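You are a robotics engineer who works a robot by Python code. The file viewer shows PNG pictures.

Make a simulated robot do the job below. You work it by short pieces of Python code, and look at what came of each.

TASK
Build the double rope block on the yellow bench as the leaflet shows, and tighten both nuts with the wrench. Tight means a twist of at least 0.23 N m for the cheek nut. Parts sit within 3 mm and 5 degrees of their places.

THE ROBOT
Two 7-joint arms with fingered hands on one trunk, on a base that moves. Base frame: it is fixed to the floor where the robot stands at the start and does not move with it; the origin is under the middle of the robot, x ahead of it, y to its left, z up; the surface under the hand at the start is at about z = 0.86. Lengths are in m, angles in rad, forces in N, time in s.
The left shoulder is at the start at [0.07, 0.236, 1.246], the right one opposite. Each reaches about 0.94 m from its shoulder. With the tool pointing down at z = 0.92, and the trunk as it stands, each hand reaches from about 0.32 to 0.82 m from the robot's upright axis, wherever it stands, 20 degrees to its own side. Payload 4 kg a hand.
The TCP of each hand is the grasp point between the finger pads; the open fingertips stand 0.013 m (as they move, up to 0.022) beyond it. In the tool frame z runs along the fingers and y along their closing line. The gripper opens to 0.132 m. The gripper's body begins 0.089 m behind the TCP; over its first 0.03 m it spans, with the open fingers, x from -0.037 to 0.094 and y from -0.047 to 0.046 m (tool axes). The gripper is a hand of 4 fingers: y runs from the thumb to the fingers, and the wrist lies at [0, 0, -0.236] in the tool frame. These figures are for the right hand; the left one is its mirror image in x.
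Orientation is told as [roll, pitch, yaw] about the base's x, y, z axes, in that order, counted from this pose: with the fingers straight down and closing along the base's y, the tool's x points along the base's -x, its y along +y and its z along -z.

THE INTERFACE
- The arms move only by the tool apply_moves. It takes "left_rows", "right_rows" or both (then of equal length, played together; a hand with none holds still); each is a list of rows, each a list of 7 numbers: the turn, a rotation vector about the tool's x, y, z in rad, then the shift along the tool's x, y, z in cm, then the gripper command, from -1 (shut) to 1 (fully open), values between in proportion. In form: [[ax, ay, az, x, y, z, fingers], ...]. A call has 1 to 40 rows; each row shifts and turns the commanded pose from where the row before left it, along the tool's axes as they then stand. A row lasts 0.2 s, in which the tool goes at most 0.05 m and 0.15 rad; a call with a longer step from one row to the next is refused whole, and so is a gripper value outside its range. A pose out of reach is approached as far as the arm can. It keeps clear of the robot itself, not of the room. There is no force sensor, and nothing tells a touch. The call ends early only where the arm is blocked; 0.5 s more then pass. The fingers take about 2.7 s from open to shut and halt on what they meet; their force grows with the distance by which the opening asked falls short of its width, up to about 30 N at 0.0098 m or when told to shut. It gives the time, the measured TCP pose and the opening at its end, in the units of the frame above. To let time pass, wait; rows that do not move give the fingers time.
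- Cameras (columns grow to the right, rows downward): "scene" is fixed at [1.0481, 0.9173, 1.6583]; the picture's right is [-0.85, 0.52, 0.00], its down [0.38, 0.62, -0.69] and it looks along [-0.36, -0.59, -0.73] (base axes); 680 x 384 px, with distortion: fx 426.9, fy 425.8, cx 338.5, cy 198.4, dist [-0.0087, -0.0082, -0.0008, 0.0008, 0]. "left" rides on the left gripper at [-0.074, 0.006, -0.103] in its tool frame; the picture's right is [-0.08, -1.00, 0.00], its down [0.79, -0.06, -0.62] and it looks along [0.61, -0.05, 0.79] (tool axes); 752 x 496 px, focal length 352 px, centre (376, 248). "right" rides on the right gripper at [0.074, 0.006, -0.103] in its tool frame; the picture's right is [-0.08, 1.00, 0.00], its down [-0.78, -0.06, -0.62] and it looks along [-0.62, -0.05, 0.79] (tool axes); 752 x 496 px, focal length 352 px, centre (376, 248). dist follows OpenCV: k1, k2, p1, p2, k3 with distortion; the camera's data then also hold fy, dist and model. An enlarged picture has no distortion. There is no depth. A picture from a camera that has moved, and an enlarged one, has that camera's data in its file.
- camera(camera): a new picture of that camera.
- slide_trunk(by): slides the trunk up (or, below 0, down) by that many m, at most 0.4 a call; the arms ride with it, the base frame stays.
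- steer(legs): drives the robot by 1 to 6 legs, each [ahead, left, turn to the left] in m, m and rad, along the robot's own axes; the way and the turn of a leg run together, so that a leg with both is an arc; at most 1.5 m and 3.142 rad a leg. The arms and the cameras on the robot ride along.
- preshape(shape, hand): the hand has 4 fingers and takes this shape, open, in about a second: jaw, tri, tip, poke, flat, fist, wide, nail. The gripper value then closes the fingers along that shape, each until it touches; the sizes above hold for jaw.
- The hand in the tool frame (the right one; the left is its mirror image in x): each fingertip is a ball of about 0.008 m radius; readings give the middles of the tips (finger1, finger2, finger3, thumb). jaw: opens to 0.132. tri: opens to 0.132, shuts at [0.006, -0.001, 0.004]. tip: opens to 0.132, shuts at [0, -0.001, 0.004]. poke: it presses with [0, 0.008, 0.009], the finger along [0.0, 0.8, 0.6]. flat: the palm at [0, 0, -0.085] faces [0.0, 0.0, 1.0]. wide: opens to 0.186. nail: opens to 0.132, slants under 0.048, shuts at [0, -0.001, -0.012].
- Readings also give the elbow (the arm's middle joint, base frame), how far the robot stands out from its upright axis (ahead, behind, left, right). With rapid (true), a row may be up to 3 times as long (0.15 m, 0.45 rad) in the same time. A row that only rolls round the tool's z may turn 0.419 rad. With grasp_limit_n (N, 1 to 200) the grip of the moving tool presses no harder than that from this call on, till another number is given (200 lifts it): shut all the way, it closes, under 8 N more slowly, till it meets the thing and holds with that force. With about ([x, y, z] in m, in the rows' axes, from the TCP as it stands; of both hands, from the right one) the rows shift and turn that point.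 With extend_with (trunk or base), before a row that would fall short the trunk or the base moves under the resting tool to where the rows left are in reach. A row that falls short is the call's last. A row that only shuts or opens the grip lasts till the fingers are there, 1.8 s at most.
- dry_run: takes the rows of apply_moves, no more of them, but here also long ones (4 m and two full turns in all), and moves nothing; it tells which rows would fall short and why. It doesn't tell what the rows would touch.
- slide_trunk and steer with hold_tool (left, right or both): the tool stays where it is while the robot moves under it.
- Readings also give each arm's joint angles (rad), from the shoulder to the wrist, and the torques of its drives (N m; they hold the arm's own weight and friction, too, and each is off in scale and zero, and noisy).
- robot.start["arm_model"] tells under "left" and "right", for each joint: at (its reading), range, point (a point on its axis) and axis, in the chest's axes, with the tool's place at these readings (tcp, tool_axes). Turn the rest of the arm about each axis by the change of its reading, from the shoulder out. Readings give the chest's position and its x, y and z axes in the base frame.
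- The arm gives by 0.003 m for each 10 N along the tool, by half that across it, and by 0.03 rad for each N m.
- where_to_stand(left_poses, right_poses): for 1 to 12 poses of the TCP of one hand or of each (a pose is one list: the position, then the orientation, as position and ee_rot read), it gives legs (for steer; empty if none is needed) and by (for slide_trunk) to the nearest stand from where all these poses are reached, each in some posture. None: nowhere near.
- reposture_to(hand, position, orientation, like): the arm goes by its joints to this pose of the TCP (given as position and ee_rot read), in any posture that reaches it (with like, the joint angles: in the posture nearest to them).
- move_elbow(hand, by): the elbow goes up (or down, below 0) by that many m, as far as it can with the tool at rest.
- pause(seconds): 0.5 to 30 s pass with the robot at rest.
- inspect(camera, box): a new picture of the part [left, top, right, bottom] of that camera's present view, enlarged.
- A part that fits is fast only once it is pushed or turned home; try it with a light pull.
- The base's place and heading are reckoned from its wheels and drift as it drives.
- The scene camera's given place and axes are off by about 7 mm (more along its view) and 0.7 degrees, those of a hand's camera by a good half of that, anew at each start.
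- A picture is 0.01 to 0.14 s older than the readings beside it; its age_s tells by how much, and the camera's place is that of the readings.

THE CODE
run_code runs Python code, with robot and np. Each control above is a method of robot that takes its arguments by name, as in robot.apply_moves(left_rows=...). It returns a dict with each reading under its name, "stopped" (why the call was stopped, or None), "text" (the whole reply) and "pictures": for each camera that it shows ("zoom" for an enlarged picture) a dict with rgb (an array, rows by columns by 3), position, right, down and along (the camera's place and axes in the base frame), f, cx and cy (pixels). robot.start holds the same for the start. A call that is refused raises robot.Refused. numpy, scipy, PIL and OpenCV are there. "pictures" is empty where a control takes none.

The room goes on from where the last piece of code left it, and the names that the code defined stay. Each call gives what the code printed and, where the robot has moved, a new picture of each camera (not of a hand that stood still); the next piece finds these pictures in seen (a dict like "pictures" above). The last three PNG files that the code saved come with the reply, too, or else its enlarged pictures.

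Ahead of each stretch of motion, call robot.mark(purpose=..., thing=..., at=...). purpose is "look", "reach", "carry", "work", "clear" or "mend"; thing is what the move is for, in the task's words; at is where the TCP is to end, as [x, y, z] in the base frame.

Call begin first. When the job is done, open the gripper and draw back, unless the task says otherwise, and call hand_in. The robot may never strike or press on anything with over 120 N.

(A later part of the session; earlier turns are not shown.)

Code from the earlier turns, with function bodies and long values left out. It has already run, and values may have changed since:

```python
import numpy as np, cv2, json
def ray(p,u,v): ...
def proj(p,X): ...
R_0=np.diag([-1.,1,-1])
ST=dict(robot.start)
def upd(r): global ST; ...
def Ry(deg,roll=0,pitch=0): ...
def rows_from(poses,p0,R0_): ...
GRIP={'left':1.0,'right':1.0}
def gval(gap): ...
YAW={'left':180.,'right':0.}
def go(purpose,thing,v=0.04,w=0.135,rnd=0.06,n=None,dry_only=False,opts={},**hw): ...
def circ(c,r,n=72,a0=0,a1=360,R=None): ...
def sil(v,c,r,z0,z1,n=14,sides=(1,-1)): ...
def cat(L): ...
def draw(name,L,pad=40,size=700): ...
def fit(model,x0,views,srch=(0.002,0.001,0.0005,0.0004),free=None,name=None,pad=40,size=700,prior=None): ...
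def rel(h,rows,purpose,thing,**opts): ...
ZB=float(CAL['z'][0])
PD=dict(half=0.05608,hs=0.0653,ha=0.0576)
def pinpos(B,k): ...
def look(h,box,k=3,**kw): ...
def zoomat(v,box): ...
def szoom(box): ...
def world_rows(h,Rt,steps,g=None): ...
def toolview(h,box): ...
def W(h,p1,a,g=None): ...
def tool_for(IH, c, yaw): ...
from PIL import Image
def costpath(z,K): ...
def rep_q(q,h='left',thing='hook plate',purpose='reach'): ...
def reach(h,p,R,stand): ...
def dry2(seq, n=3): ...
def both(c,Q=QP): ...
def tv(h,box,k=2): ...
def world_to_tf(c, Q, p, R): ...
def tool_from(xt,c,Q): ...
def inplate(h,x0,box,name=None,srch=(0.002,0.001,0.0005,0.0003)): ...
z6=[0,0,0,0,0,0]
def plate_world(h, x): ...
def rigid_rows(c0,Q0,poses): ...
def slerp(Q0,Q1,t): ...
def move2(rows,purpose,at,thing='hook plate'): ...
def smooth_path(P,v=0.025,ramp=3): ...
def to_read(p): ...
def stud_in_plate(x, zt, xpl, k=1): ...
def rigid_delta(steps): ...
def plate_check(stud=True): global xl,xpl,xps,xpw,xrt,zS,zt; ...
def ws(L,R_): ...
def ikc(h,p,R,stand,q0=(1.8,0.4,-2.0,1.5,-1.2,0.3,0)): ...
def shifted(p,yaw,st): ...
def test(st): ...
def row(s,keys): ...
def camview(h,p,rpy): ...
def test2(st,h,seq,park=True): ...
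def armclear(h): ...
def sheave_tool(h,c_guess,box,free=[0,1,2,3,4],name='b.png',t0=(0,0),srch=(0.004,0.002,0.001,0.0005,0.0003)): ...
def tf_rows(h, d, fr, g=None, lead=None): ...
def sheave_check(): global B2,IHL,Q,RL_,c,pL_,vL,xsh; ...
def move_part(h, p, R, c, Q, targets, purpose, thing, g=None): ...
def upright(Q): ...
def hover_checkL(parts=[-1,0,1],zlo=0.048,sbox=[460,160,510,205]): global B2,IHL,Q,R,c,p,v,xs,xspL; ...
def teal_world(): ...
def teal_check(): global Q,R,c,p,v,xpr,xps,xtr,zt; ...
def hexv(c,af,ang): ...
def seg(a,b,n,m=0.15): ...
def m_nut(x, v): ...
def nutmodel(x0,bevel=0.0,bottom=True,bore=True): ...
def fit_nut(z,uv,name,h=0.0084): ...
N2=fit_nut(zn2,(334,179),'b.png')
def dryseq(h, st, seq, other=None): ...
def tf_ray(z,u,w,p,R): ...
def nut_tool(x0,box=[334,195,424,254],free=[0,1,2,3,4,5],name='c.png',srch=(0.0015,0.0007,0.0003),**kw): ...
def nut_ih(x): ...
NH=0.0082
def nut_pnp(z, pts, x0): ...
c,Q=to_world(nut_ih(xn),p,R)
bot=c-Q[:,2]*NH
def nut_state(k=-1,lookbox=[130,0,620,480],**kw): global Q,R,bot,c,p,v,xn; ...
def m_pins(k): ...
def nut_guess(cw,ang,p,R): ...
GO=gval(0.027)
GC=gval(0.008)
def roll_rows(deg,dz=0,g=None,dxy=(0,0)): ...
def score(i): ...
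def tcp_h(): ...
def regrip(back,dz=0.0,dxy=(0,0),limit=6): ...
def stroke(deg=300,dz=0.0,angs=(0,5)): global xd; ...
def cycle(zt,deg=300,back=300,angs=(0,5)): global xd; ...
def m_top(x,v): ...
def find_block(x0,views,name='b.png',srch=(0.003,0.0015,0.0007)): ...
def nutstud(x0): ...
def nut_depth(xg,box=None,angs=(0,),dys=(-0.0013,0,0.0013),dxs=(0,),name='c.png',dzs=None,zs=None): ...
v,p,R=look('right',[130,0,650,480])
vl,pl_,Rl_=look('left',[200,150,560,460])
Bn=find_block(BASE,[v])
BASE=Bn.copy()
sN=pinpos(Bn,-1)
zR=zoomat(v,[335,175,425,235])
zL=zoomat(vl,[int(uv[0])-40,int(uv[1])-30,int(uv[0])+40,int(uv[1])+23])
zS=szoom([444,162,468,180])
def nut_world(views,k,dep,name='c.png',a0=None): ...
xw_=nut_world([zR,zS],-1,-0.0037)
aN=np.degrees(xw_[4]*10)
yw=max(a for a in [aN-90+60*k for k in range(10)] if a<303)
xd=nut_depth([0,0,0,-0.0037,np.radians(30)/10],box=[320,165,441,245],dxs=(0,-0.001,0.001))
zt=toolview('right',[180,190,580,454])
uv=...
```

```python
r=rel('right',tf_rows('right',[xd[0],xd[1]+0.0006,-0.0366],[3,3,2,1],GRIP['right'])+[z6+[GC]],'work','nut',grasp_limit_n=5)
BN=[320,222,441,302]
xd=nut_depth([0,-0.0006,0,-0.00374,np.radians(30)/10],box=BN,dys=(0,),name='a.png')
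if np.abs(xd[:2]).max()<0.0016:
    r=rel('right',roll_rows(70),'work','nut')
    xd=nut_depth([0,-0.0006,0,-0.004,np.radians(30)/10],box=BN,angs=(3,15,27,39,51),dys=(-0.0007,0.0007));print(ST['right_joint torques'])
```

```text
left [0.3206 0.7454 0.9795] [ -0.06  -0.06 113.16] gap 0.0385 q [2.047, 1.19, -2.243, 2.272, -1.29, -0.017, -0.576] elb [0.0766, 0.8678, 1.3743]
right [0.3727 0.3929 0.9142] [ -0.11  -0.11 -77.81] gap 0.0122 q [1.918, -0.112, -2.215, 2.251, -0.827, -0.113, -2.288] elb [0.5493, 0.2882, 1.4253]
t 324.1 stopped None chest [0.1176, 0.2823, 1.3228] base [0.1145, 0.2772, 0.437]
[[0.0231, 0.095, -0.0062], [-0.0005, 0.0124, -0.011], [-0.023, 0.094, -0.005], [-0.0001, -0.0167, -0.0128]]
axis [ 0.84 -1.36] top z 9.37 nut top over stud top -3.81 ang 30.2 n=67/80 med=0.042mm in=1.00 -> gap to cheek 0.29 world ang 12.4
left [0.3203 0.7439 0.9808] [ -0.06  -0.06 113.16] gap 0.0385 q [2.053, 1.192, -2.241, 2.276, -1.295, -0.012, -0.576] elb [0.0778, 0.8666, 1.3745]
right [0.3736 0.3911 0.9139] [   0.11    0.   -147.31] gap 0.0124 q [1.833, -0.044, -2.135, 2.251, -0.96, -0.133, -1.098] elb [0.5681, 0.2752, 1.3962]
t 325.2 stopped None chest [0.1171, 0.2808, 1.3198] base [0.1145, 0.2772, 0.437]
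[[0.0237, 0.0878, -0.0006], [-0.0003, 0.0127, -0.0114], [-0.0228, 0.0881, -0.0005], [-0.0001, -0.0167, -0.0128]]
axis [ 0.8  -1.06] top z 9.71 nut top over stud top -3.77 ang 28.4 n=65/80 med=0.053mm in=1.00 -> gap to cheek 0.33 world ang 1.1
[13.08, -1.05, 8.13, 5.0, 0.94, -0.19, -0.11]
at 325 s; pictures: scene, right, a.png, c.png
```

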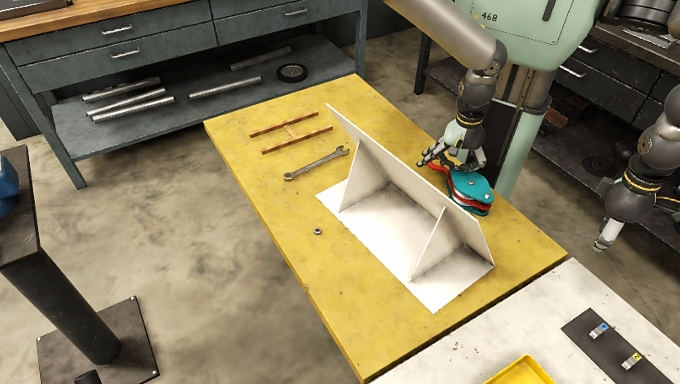

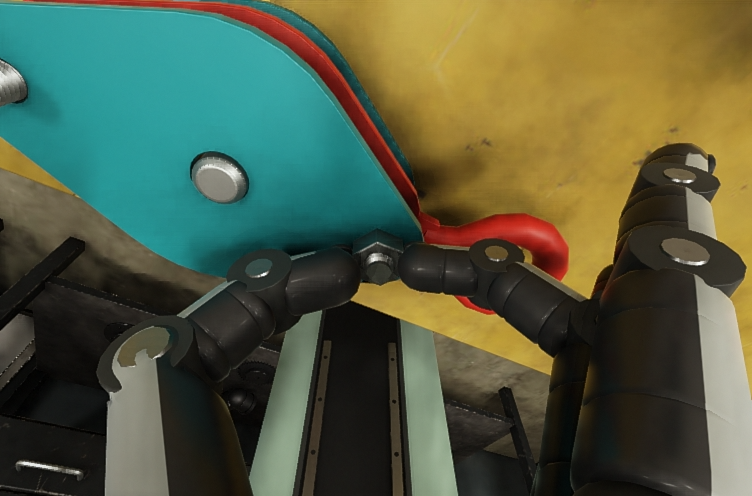

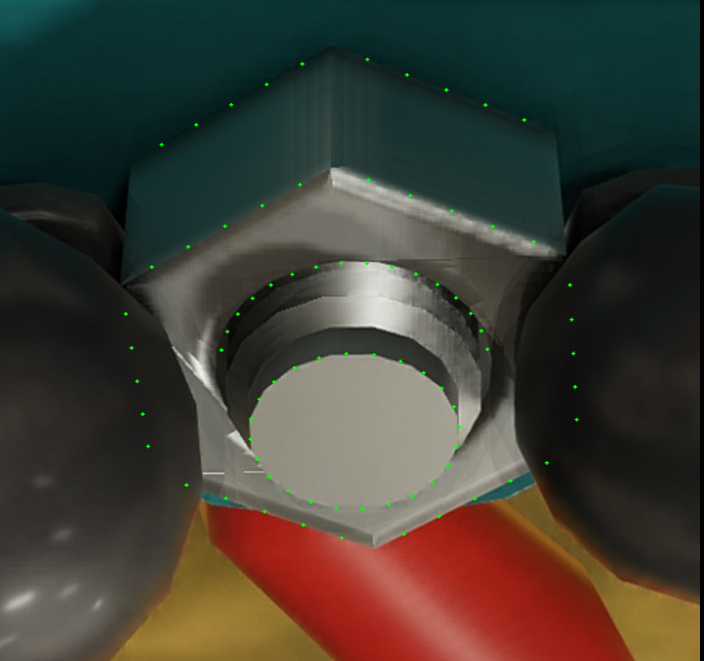

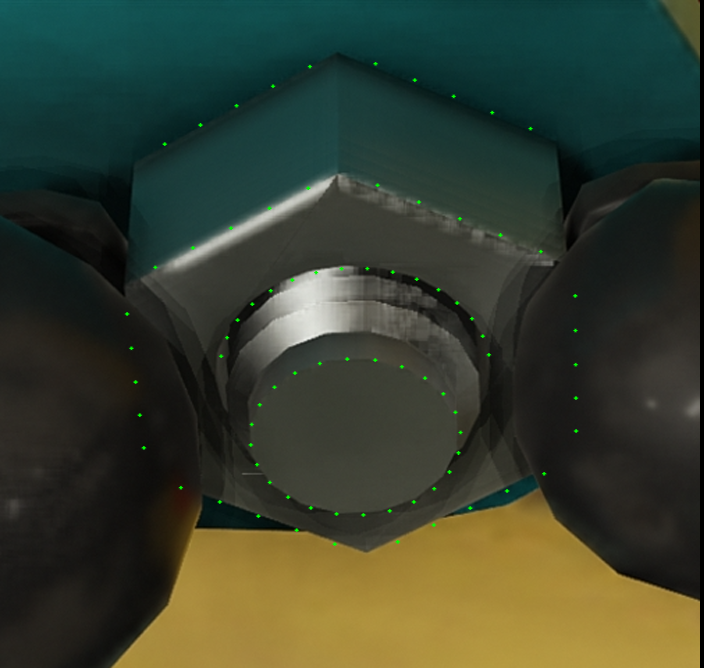

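```python
r=rel('right',[z6+[gval(0.028)]],'clear','nut')
pr=np.array(ST['right_position']);yawN2=np.degrees(N2[5]*10)+210
wr=W('right',[N2[0],N2[1],0.895],yawN2,gval(0.028))
r=go('reach','nut',v=0.042,rnd=0.06,right=[(pr+[0.003,0,0.12],None,None),(np.array([0.47,0.37,1.20]),216,None),(wr[0]*[1,1,0]+[0,0,1.20],yawN2,None),wr]);print(armclear('right'),ST['right_fingertips'])
zS=szoom([420,135,520,225]);Bn=find_block(BASE,[zS]);BASE=Bn.copy()
zS2=szoom([444,162,468,180]);xw_=nut_world([zS2],-1,-0.0038,name='a.png')
v,p,R=look('right',[130,0,620,240])
xn=nut_guess(N2[:3],N2[5]*10,p,R);xn=nut_tool(xn,box=[334,170,424,229],free=[0,1,2,5])
```

```text
left [0.3205 0.7439 0.9799] [ -0.06  -0.06 113.16] gap 0.0385 q [2.053, 1.19, -2.241, 2.276, -1.295, -0.012, -0.576] elb [0.0748, 0.8653, 1.3734]
right [0.3725 0.393  0.9135] [   0.11    0.   -147.25] gap 0.0286 q [1.829, -0.047, -2.136, 2.248, -0.96, -0.134, -1.1] elb [0.5657, 0.2759, 1.3938]
t 326.9 stopped None chest [0.1175, 0.2817, 1.3205] base [0.1144, 0.2773, 0.437]
[[0.0232, 0.0955, -0.0056], [-0.0002, 0.0215, -0.0108], [-0.023, 0.0983, -0.0083], [0.0002, -0.0227, -0.012]]
23 rows: every row is in reach
left [0.3205 0.7437 0.9799] [ -0.06  -0.06 113.16] gap 0.0385 q [2.044, 1.194, -2.246, 2.274, -1.285, -0.024, -0.579] elb [0.078, 0.867, 1.3761]
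right [0.753  0.3438 0.8935] [  -0.17    0.   -140.32] gap 0.0283 q [1.698, 0.421, -2.224, 1.344, -1.002, 0.241, -2.447] elb [0.6244, 0.1238, 1.3466]
t 332.0 stopped None chest [0.1181, 0.2804, 1.3241] base [0.1145, 0.2772, 0.437]
[0.122, 0.105, 0.106] [[0.0227, 0.1028, -0.0119], [-0.0002, 0.0215, -0.0108], [-0.023, 0.102, -0.0126], [0.0002, -0.0227, -0.012]]
block [375.9 446.7] -2.4 n=135/152 med=0.172mm in=0.55
nut [374.1 390.5] top over stud top -3.83 ang 1.1 n=73/80 med=0.044mm in=0.93
located n=19 med=0.04mm d= [ 0.13 -0.06 -0.7   0.14 -0.07  0.86] sd [0.28 0.25 0.36 1.45 1.44 1.6 ]
tcp [0.7563 0.3416 0.8938] [  -0.03   -0.02 -140.3 ]
nut in tool [ -2.75  -1.9  -24.19] tilt [0. 0.] ang 150.3 n=64/64 med=0.025mm in=1.00
at 332 s; pictures: scene, right, b.png, a.png, c.png
```

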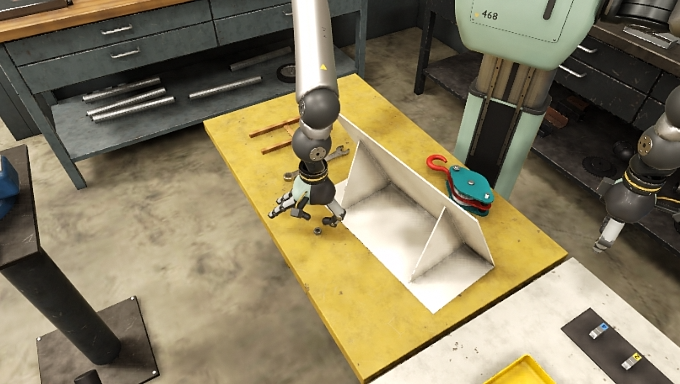

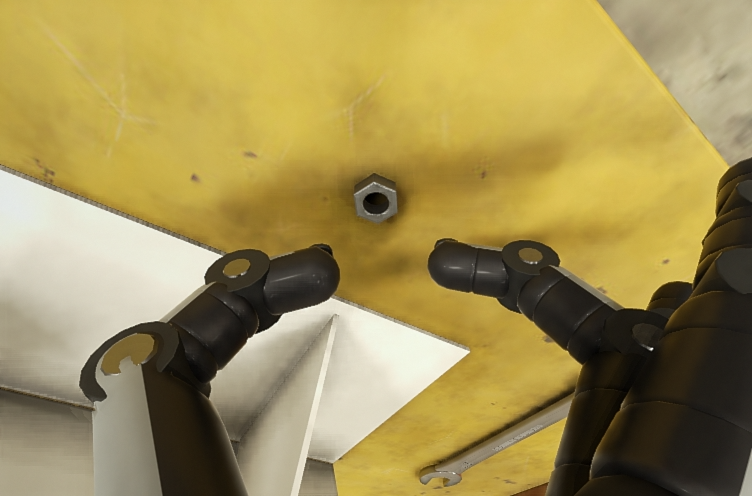

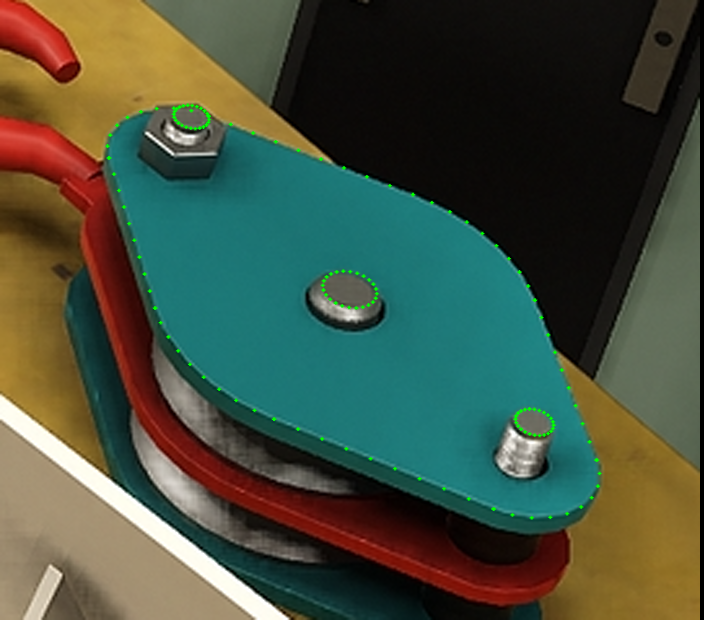

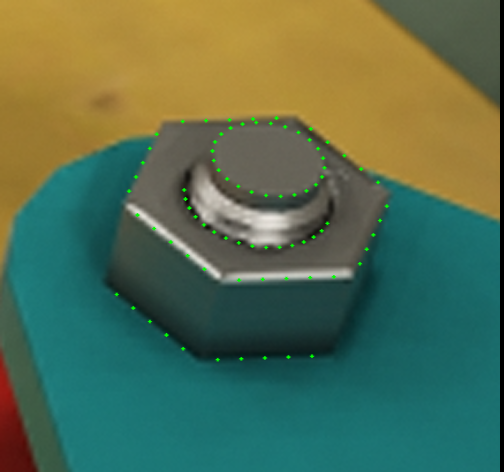

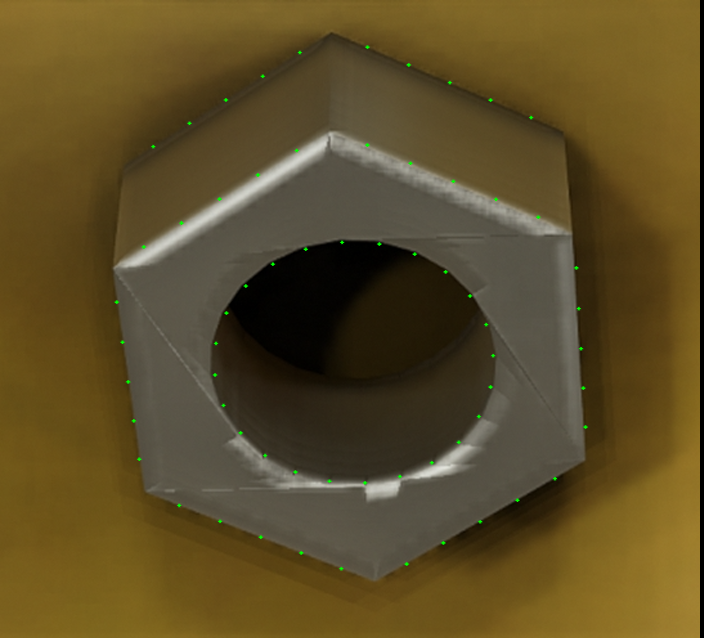

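```python
d=[xn[0],xn[1]+0.0006,xn[2]-0.0118]
r=rel('right',tf_rows('right',d,[3,3,2,1,0.5]),'reach','nut');print(armclear('right'))
xn[:3]=[0,-0.0006,0.0118];xn[5]=np.radians(30)/10;BN=[330,228,425,291]
xn=nut_tool(xn,box=BN,free=[0,1,2,5],srch=(0.002,0.001,0.0005,0.0003))
```

```text
left [0.3207 0.7437 0.9799] [ -0.06  -0.06 113.16] gap 0.0385 q [2.044, 1.194, -2.246, 2.272, -1.285, -0.024, -0.579] elb [0.078, 0.867, 1.3761]
right [0.7554 0.3468 0.8575] [  -0.17    0.   -140.32] gap 0.0283 q [1.621, 0.384, -2.238, 1.265, -0.953, 0.229, -2.463] elb [0.624, 0.1386, 1.3226]
t 333.4 stopped None chest [0.1182, 0.2803, 1.3241] base [0.1145, 0.2772, 0.437]
[[0.0227, 0.1028, -0.0119], [-0.0002, 0.0215, -0.0108], [-0.023, 0.102, -0.0126], [0.0002, -0.0227, -0.012]]
[0.1, 0.099, 0.111]
nut in tool [ 0.52 -0.5  12.51] tilt [0. 0.] ang 30.3 n=64/64 med=0.034mm in=0.97
at 333 s; pictures: scene, right, c.png
```

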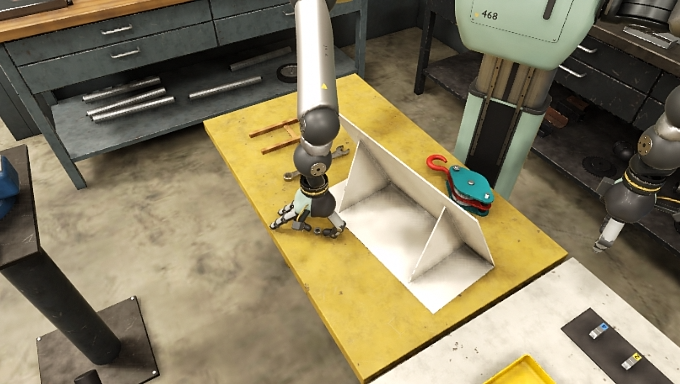

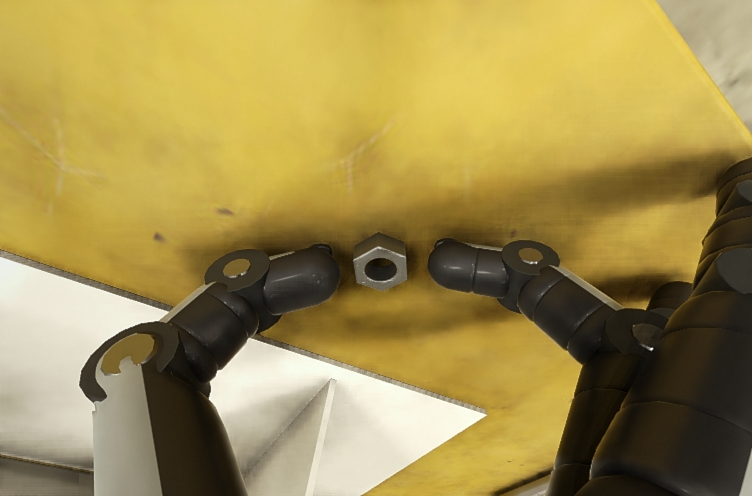

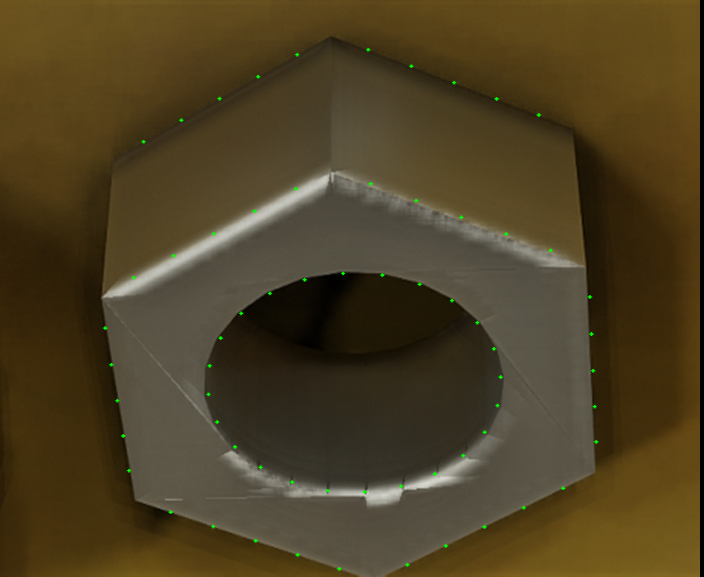

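```python
r=rel('right',[[0,0,0,-0.03,0,0.10,GRIP['right']],z6+[-1]],'reach','nut',grasp_limit_n=5)
xn=nut_tool(xn,box=BN,srch=(0.002,0.001,0.0005,0.0003),name='a.png')
r=rel('right',[z6+[-1]]+[[0,0,0,0,0,-0.8,-1]]*4,'carry','nut')
xn=nut_tool(xn,box=BN,srch=(0.002,0.001,0.0005,0.0003))
```

```text
left [0.3205 0.7438 0.9799] [ -0.06  -0.06 113.16] gap 0.0385 q [2.042, 1.194, -2.246, 2.272, -1.285, -0.024, -0.581] elb [0.078, 0.867, 1.3761]
right [0.7534 0.3467 0.8576] [  -0.17    0.   -140.32] gap 0.0145 q [1.621, 0.384, -2.238, 1.267, -0.953, 0.227, -2.463] elb [0.6225, 0.1343, 1.3244]
t 334.5 stopped None chest [0.1179, 0.2803, 1.3241] base [0.1145, 0.2772, 0.437]
[[0.0227, 0.1028, -0.0119], [0.0003, 0.0133, -0.0104], [-0.023, 0.102, -0.0126], [0.0007, -0.0176, -0.0123]]
nut in tool [ 0.06 -0.91 12.65] tilt [ 0.  -0.3] ang 30.4 n=56/64 med=0.025mm in=1.00
left [0.3206 0.7437 0.9799] [ -0.06  -0.06 113.16] gap 0.0385 q [2.044, 1.194, -2.246, 2.272, -1.285, -0.023, -0.581] elb [0.078, 0.867, 1.3761]
right [0.7538 0.3466 0.89  ] [  -0.17    0.   -140.32] gap 0.0127 q [1.684, 0.41, -2.222, 1.325, -0.997, 0.239, -2.45] elb [0.6241, 0.1263, 1.3462]
t 336.0 stopped None chest [0.1181, 0.2802, 1.3241] base [0.1145, 0.2772, 0.437]
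[[0.0226, 0.083, 0.0013], [-0.0003, 0.013, -0.011], [-0.0231, 0.0868, 0.0005], [0.0007, -0.0176, -0.0123]]
nut in tool [-0.   -1.38 12.85] tilt [ 2.9 -0.2] ang 29.9 n=54/64 med=0.020mm in=0.94
at 336 s; pictures: scene, right, a.png, c.png
```

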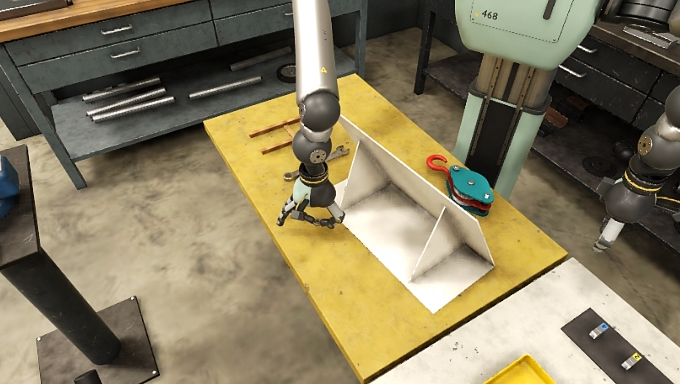

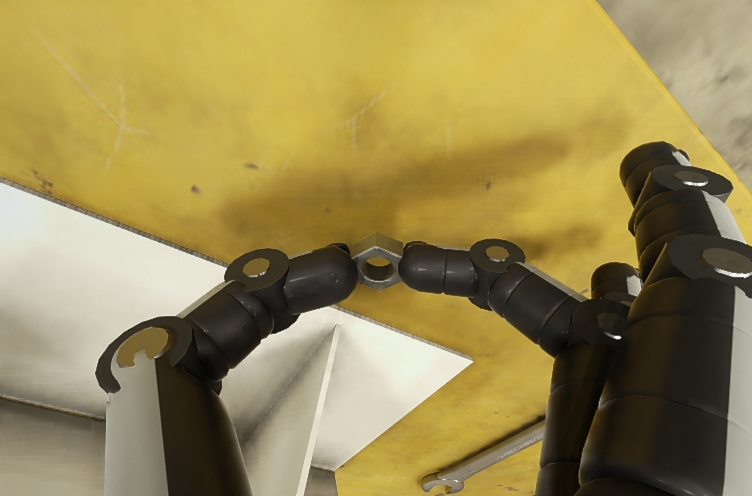

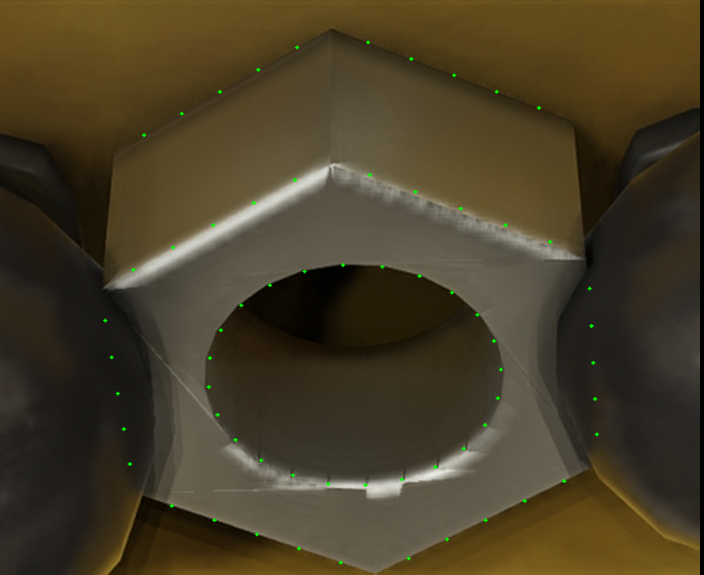

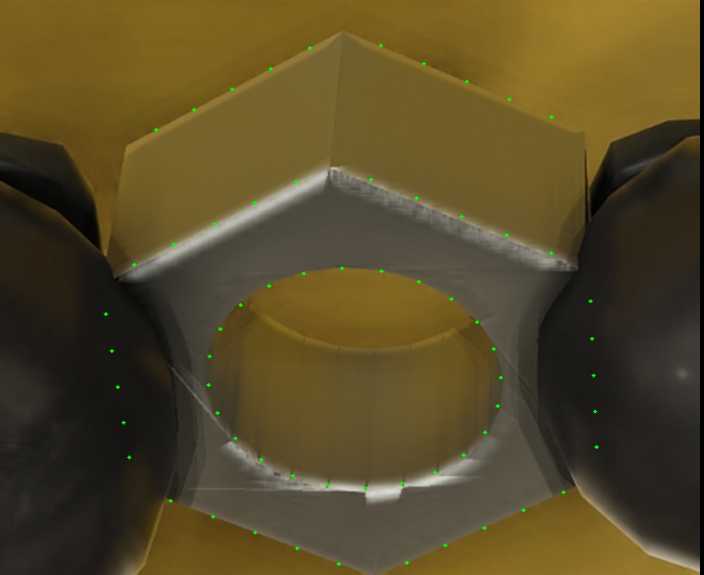

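```python
pt,Rt=tool_for(nut_ih(xn),[*pinpos(BASE,1),ZB+PD['hs']+0.009+NH],280);wr=W('right',pt,Rt);wr[1][2]+=360*np.round((280-wr[1][2])/360);print(wr)
r=go('carry','nut',v=0.04,rnd=0.07,right=[(np.array([0.752,0.35,1.195]),220,None),(np.array([0.47,0.47,1.20]),255,None),(wr[0]+[0.005,0,0.09],wr[1],None),wr])
print(ST['right_fingertips'])
BN=[320,212,441,292];zN=toolview('right',BN);out=[]
for zz,tt,yy in [(0.0128,3,-0.0014),(0.011,7,-0.0018),(0.0088,11.7,-0.0023)]:
    x0=xn.copy();x0[:6]=[0,yy,zz,np.radians(tt)/10,0,np.radians(30)/10];x,i=fit(nutmodel(x0),x0,[zN],free=[0,1,2,3,4,5],srch=(0.001,0.0005,0.0003));out.append((score(i),x,i))
xn=max(out,key=lambda a:a[0])[1];nut_state(1,srch=(0.0005,0.0003))
```

```text
(array([0.3757, 0.5043, 0.9311]), array([ -2.9198,   0.1836, 280.1661]), None)
24 rows: every row is in reach
left [0.3205 0.744  0.9798] [ -0.06  -0.06 113.16] gap 0.0385 q [2.046, 1.189, -2.243, 2.274, -1.288, -0.019, -0.574] elb [0.0793, 0.8654, 1.3802]
right [0.3743 0.5036 0.9296] [ -3.15   0.   -79.64] gap 0.0122 q [1.881, -0.208, -2.101, 1.897, -0.88, 0.147, -2.398] elb [0.5302, 0.316, 1.4111]
t 341.2 stopped None chest [0.1183, 0.2815, 1.3227] base [0.1145, 0.2772, 0.437]
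[[0.0229, 0.0817, 0.0019], [-0.0003, 0.013, -0.011], [-0.0232, 0.0837, 0.0009], [0.0007, -0.0176, -0.0123]]
nut in tool [-0.42 -1.43 12.85] tilt [3.7 0.3] ang 30.0 n=54/64 med=0.027mm in=1.00
located n=1133 med=0.15mm d= [ 0.94  0.02 -0.57 -0.53  0.43  2.47] sd [0.11 0.07 0.09 0.16 0.14 0.23]
tcp [0.3788 0.5024 0.9286] [ -3.06   0.05 -79.59]
offset [-0.15  0.01] bottom over bench 71.86 tilt [-0.6 -0.4]
at 341 s; pictures: scene, right, c.png
```

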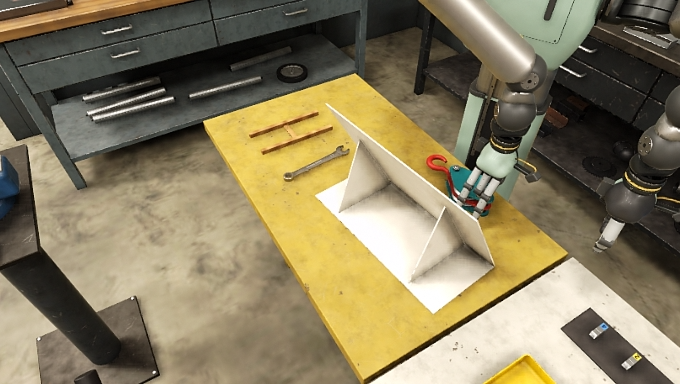

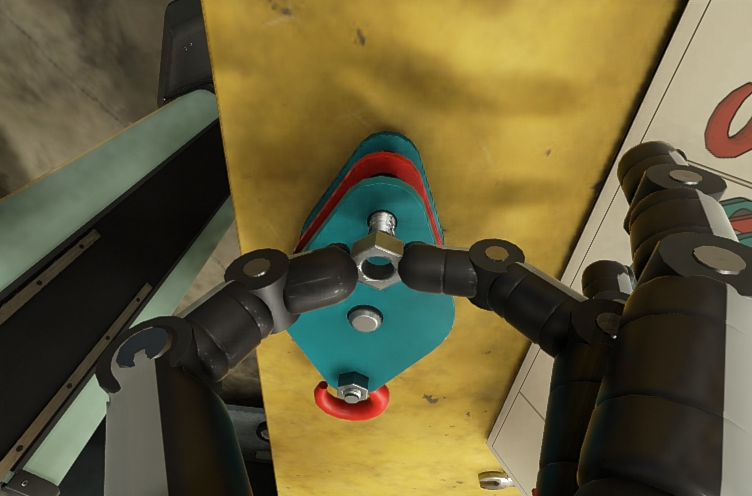

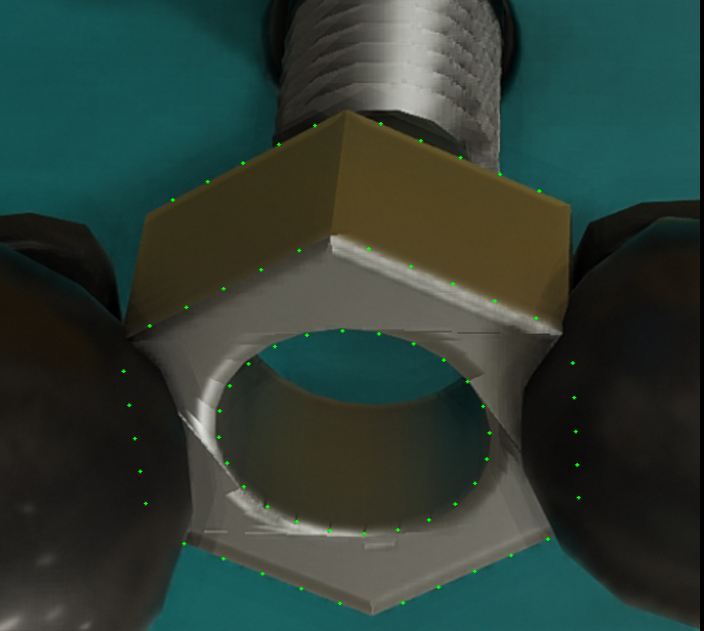

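```python
def m_pins2(x,v):
    cs=[*pinpos(x,1),ZB+PD['hs']];ca=[x[0],x[1],ZB+PD['ha']]
    return cat([circ(ca,0.0059,24),sil(v,cs,0.00493,ZB+0.0545,ZB+0.061,8),circ([*pinpos(x,-1),ZB+PD['hs']],0.00398,16)])
B2,i=fit(m_pins2,BASE,[v],free=[0,1,2],prior=[.002,.002,.0005],srch=(0.001,0.0005,0.0003),name='b.png');off=bot[:2]-pinpos(B2,1);print(B2*1000,i,off*1000)
if np.abs(off).max()<0.0012:
    c1=c-np.r_[off*0.8,0]
    r=move_part('right',p,R,c,Q,[(c1-[0,0,z],upright(Q)) for z in (0.002,0.005,0.007,0.009,0.0103)],'carry','nut')
    nut_state(1,srch=(0.001,0.0005,0.0003));print(ST['right_joint torques'])
```

```text
[376.2421 446.7372  -3.8903   0.    ] n=53/56 med=0.051mm in=0.91 [-0.3541 -0.0214]
left [0.3205 0.7441 0.9798] [ -0.06  -0.06 113.16] gap 0.0385 q [2.046, 1.189, -2.243, 2.274, -1.288, -0.019, -0.576] elb [0.0793, 0.8654, 1.3802]
right [0.3766 0.5044 0.92  ] [ -3.27  -0.29 -79.64] gap 0.0122 q [1.861, -0.216, -2.121, 1.876, -0.874, 0.145, -2.409] elb [0.5308, 0.321, 1.4036]
t 342.5 stopped None chest [0.1182, 0.2815, 1.3227] base [0.1145, 0.2772, 0.437]
[[0.0229, 0.0817, 0.0019], [-0.0003, 0.013, -0.011], [-0.0232, 0.0837, 0.0009], [0.0007, -0.0176, -0.0123]]
nut in tool [-0.53 -1.48 12.82] tilt [3.8 0.3] ang 29.9 n=54/64 med=0.042mm in=1.00
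located n=931 med=0.15mm d= [0.67 1.09 0.72 0.25 0.09 3.7 ] sd [0.14 0.09 0.1  0.18 0.16 0.29]
tcp [0.3792 0.5021 0.9193] [ -3.41  -0.33 -79.62]
offset [ 0.21 -0.14] bottom over bench 62.49 tilt [-0.3 -0.1]
[15.13, 1.68, 7.9, 4.23, 0.21, -0.07, -0.16]
at 342 s; pictures: scene, right, b.png, c.png
```

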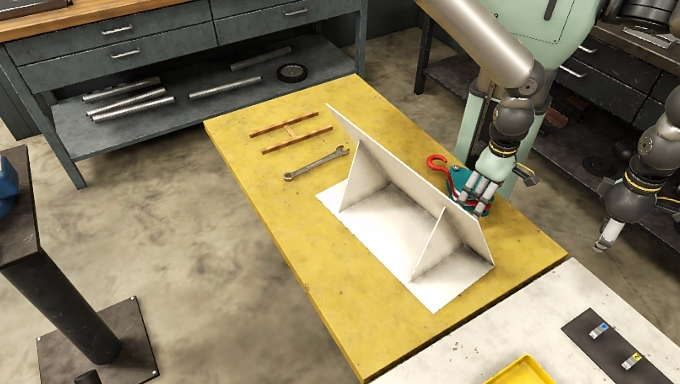

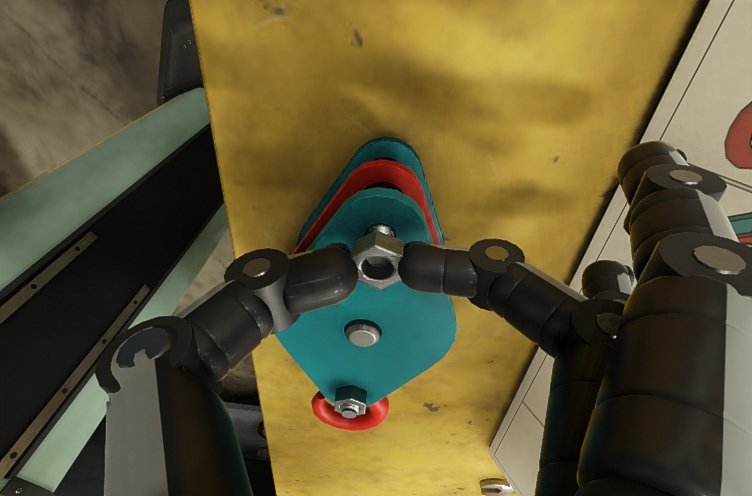

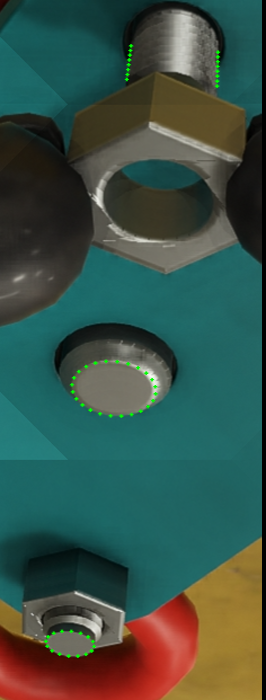

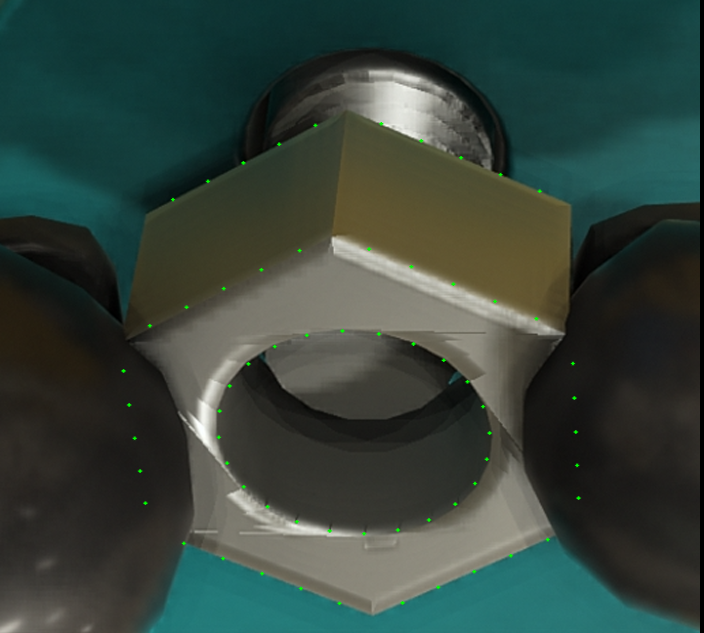

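```python
BASE[:3]=B2[:3]
r=rel('right',world_rows('right',R,[[0,0,-0.0013]])+[z6+[gval(0.030)]],'carry','nut')
xn[2]-=0.0003;nut_state(1,srch=(0.002,0.001,0.0005,0.0003))
if abs(bot[2]-ZB-0.061)<0.0015 and np.abs(Q[:2,2]).max()<0.06:
    R1=Ry(280.3);t1=np.r_[pinpos(BASE,1),ZB+0.079]
    r=rel('right',rows_from([(p+(t1-p)*a,slerp(R,R1,a),GRIP['right']) for a in (0.4,0.8,1)],p,R),'reach','nut')
    r=upd(robot.preshape(shape='tip',hand='right'));GRIP['right']=1.0
    xd=nut_depth([0,0,0,0.0039,np.radians(30)/10],box=[320,190,441,270],dxs=(0,-0.001,0.001),name='a.png')
```

```text
left [0.3205 0.744  0.9798] [ -0.06  -0.06 113.16] gap 0.0385 q [2.046, 1.189, -2.243, 2.274, -1.288, -0.019, -0.576] elb [0.0793, 0.8654, 1.3802]
right [0.3745 0.503  0.9179] [ -3.27  -0.29 -79.64] gap 0.0302 q [1.857, -0.218, -2.122, 1.873, -0.873, 0.143, -2.41] elb [0.5279, 0.3217, 1.4038]
t 344.3 stopped None chest [0.1182, 0.2813, 1.3227] base [0.1145, 0.2772, 0.437]
[[0.023, 0.1012, -0.0125], [-0.0005, 0.0235, -0.011], [-0.0233, 0.1, -0.0102], [0.0, -0.025, -0.0125]]
nut in tool [-0.43 -1.39 13.51] tilt [3.  0.6] ang 30.0 n=63/64 med=0.027mm in=1.00
located n=745 med=0.17mm d= [ 0.19 -0.44  1.64  1.56 -0.45  2.53] sd [0.16 0.1  0.11 0.2  0.18 0.33]
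tcp [0.379  0.5026 0.9175] [ -3.41  -0.32 -79.6 ]
offset [-0.11  0.24] bottom over bench 61.37 tilt [ 0.5 -0.2]
left [0.3207 0.7439 0.9798] [ -0.06  -0.06 113.16] gap 0.0385 q [2.046, 1.189, -2.243, 2.274, -1.288, -0.017, -0.574] elb [0.0787, 0.8673, 1.3746]
right [0.3749 0.5037 0.9405] [ -0.17   0.17 -79.58] gap 0.0301 q [1.916, -0.223, -2.075, 1.929, -0.911, 0.124, -2.353] elb [0.524, 0.3218, 1.4185]
t 345.4 stopped None chest [0.1184, 0.2812, 1.3227] base [0.1145, 0.2772, 0.437]
[[0.023, 0.1012, -0.0125], [-0.0005, 0.0235, -0.011], [-0.0228, 0.1033, -0.013], [0.0, -0.025, -0.0125]]
axis [ 1.17 -0.1 ] top z -11.07 nut top over stud top 3.66 ang 29.8 n=74/80 med=0.038mm in=1.00 -> gap to cheek 7.76 world ang 10.3
at 346 s; pictures: scene, right, c.png, a.png
```

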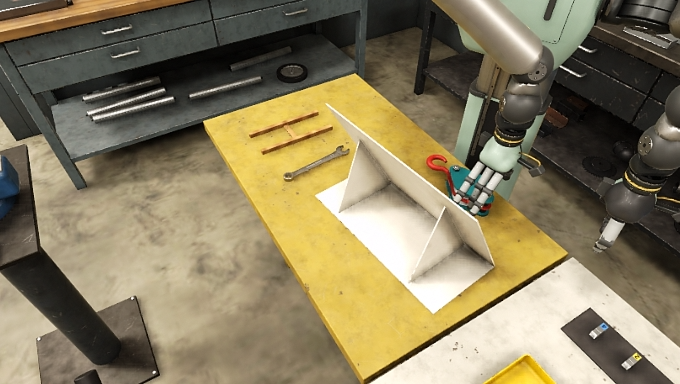

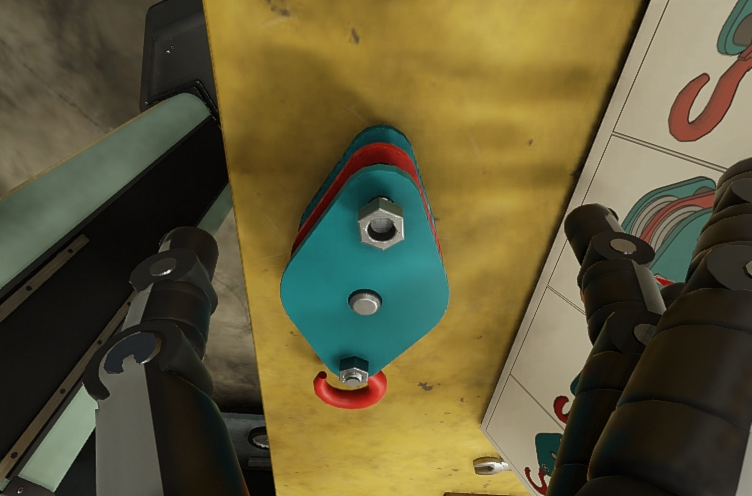

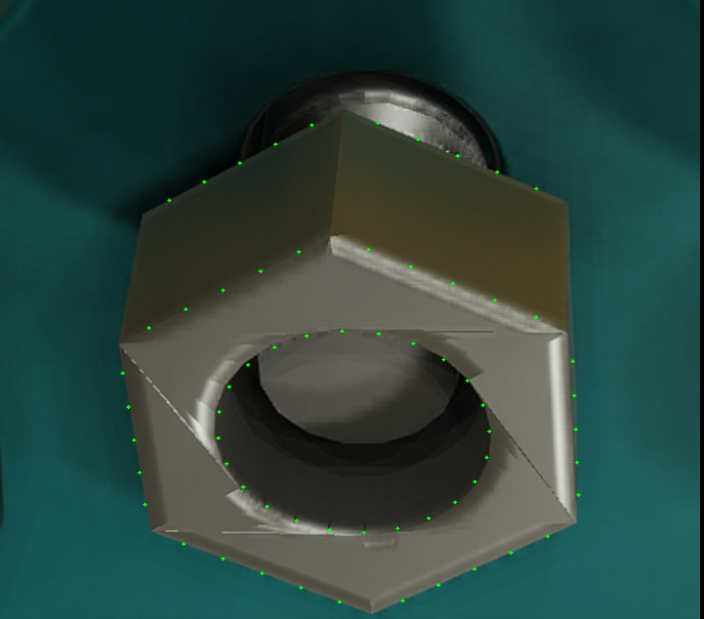

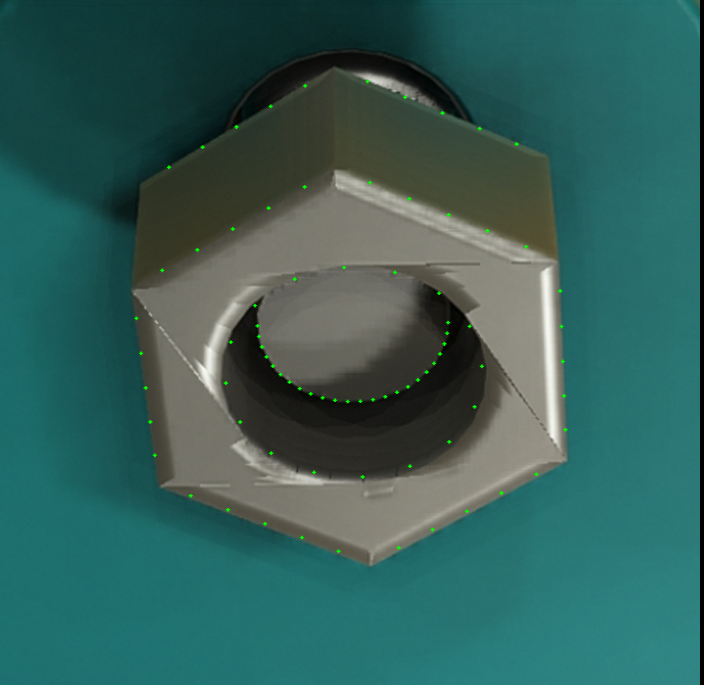

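```python
print(ST['right_position'])
xn=nut_tool(np.array([0.0006,0,-0.010,0,0,np.radians(30)/10,0.0171,0.0078,0.00525]),box=[320,190,441,270],free=[0,1,2,5])
d=R_0@np.array([xn[0],xn[1]+0.0002,xn[2]-0.0003])*100
rows=[[0,0,0,*(d*f),g] for f,g in zip([0.1,0.1,0.1,0.1,0.15,0.15,0.15,0.15],np.linspace(0.6,GO,8))]+[z6+[GC]]
r=rel('right',rows,'reach','nut',grasp_limit_n=6)
BD=[320,202,441,282]
xd=nut_depth([0,0,0,0.0038,np.radians(30)/10],name='a.png')
if np.abs(xd[:2]).max()<0.0016:
    r=rel('right',roll_rows(300,0.0010),'work','nut')
    xd=nut_depth([0,0,0,0.00255,np.radians(33)/10],dxs=(-0.0007,0.0007));print(ST['right_joint torques'])
```

```text
[0.3755, 0.5041, 0.9421]
nut in tool [ 0.42 -0.05 -9.87] tilt [0. 0.] ang 30.0 n=64/64 med=0.042mm in=0.98
left [0.3204 0.7439 0.9799] [ -0.06  -0.06 113.16] gap 0.0385 q [2.046, 1.189, -2.243, 2.274, -1.288, -0.017, -0.574] elb [0.0787, 0.8673, 1.3746]
right [0.3741 0.5038 0.931 ] [ -0.29   0.17 -79.58] gap 0.013 q [1.895, -0.232, -2.094, 1.916, -0.904, 0.108, -2.358] elb [0.5209, 0.3239, 1.4147]
t 351.8 stopped None chest [0.1181, 0.2813, 1.3227] base [0.1145, 0.2772, 0.437]
[[0.023, 0.0895, -0.003], [-0.0004, 0.0137, 0.0056], [-0.022, 0.0951, -0.006], [-0.0007, -0.0156, 0.0038]]
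axis [-0.15  0.35] top z 0.2 nut top over stud top 3.82 ang 30.0 n=70/80 med=0.026mm in=1.00 -> gap to cheek 7.92 world ang 10.4
left [0.3203 0.744  0.9798] [ -0.06  -0.06 113.16] gap 0.0385 q [2.044, 1.189, -2.244, 2.272, -1.286, -0.021, -0.576] elb [0.0787, 0.8673, 1.3746]
right [0.3754 0.5029 0.93  ] [ -0.29   0.17 -19.88] gap 0.0136 q [1.599, -0.119, -1.852, 1.861, -1.288, -0.052, 2.749] elb [0.556, 0.3026, 1.3292]
t 355.1 stopped None chest [0.1156, 0.2813, 1.325] base [0.1144, 0.2772, 0.437]
[[0.023, 0.0788, 0.0032], [-0.0004, 0.0137, 0.0056], [-0.0231, 0.0856, 0.0002], [-0.0006, -0.0157, 0.0033]]
axis [-0.62  0.37] top z -0.06 nut top over stud top 2.57 ang 34.8 n=68/80 med=0.021mm in=1.00 -> gap to cheek 6.67 world ang 14.9
[17.45, -0.28, 9.26, 4.44, -0.18, -0.56, -0.26]
at 355 s; pictures: scene, right, a.png, c.png
```

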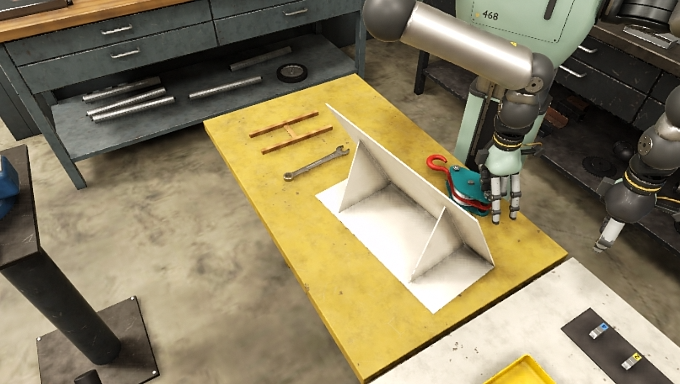

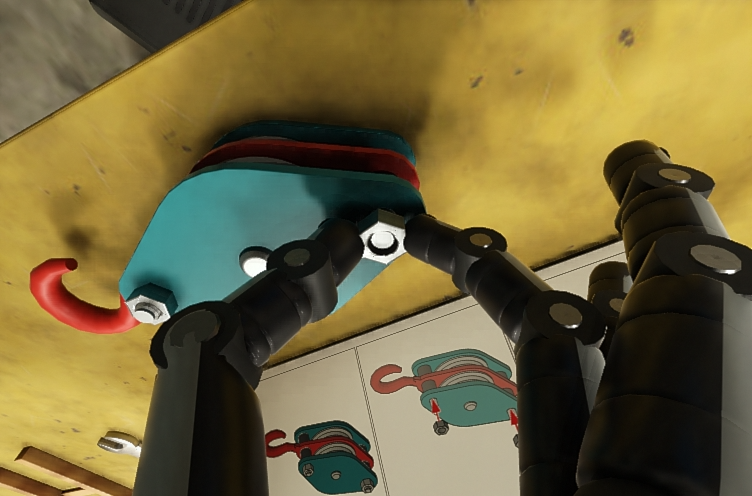

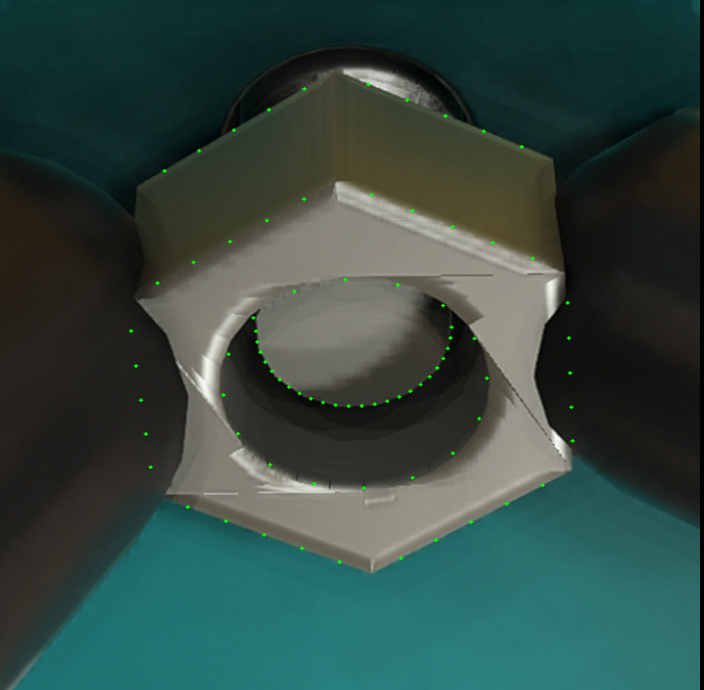

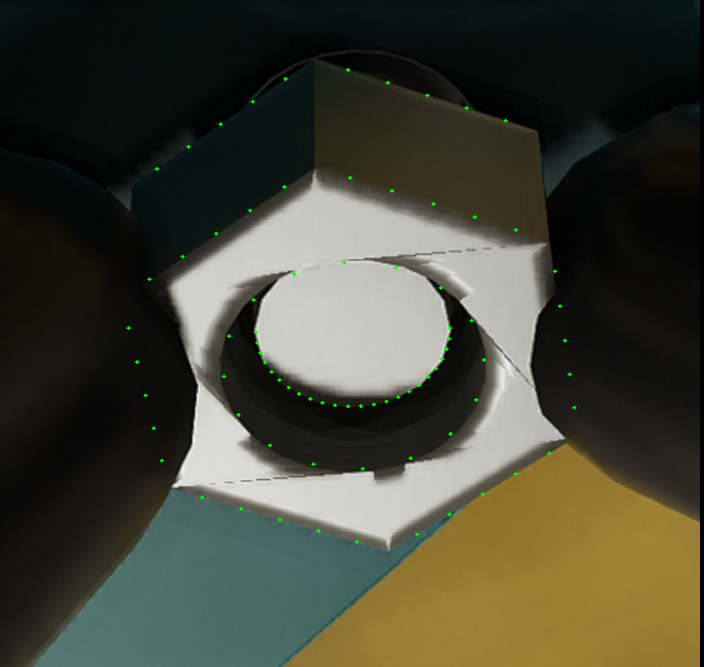

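```python
print(ST['right_fingertips'], ST['right_position'], ST['right_ee_rot'], ST['right_finger_gap'])
print(tcp_h(), PD, NH)
print(ST['text'])
```

```text
[[0.023, 0.0788, 0.0032], [-0.0004, 0.0137, 0.0056], [-0.0231, 0.0856, 0.0002], [-0.0006, -0.0157, 0.0033]] [0.3754, 0.5029, 0.93] [-0.005, 0.003, -0.347] 0.0136
0.06792293716849948 {'half': 0.05608, 'hs': 0.0653, 'ha': 0.0576} 0.0082
t: 0.0
left_position: [0.3468, 0.4401, 1.1308]
left_ee_rot: [-0.003, 0.002, 0.0]
left_finger_gap: 0.1317
left_shape: jaw
left_fingertips: [[-0.0232, 0.0741, 0.0055], [0.0009, 0.0744, 0.0053], [0.0229, 0.0739, 0.0046], [0.0, -0.0763, 0.0039]]
left_joint angles: [0.213, 2.272, -0.024, 2.197, -1.292, 0.672, -2.503]
left_joint torques: [5.34, 13.49, 5.79, -6.52, 0.09, -0.04, 0.05]
left_elbow: [0.055, 0.5025, 1.4704]
right_position: [0.5465, 0.0509, 1.1037]
right_ee_rot: [-0.002, 0.002, 0.001]
right_finger_gap: 0.132
right_shape: jaw
right_fingertips: [[0.0226, 0.0749, 0.0053], [0.0003, 0.074, 0.0052], [-0.0238, 0.0741, 0.0044], [0.0002, -0.075, 0.004]]
right_joint angles: [2.107, -0.051, -1.859, 1.243, -1.461, 0.604, 1.248]
right_joint torques: [20.42, 3.26, 7.94, 0.92, 0.21, -0.05, -0.15]
right_elbow: [0.374, -0.1885, 1.4137]
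trunk travel left (down, up): [-0.725, 0.215]
robot x, y, heading: [-0.0018, -0.0008, 0.003]
stands out: [0.599, 0.288, 0.588, 0.294]
chest position: [0.0032, 0.0026, 1.2449]
chest axes: [[1.0, 0.0, -0.0028], [0.0, 1.0, -0.0019], [0.0028, 0.0019, 1.0]]
at 355 s; pictures: none, as the robot has not moved
```

```python
print(ST['left_fingertips'],ST['left_finger_gap'])
r=rel('right',[z6+[GO]],'work','nut',grasp_limit_n=6)
ft=np.array(ST['right_fingertips']);print(np.hypot(ft[:,0],ft[:,1]))
```

```text
[[-0.0232, 0.0999, -0.0095], [-0.0004, 0.0266, 0.0049], [0.0233, 0.1013, -0.0123], [-0.0002, -0.0286, 0.0036]] 0.0385
left [0.3205 0.7439 0.9798] [ -0.06  -0.06 113.16] gap 0.0385 q [2.044, 1.189, -2.244, 2.272, -1.286, -0.021, -0.576] elb [0.0787, 0.8673, 1.3746]
right [0.3755 0.5026 0.9296] [ -0.11   0.   -19.6 ] gap 0.026 q [1.599, -0.119, -1.852, 1.862, -1.288, -0.054, 2.745] elb [0.556, 0.3026, 1.3292]
t 356.5 stopped None chest [0.116, 0.2815, 1.3249] base [0.1145, 0.2772, 0.437]
[[0.0226, 0.1002, -0.01], [-0.0001, 0.0213, 0.0044], [-0.023, 0.0957, -0.0071], [0.0007, -0.023, 0.0036]]
[0.1027 0.0213 0.0984 0.023 ]
at 357 s; pictures: scene, right
```

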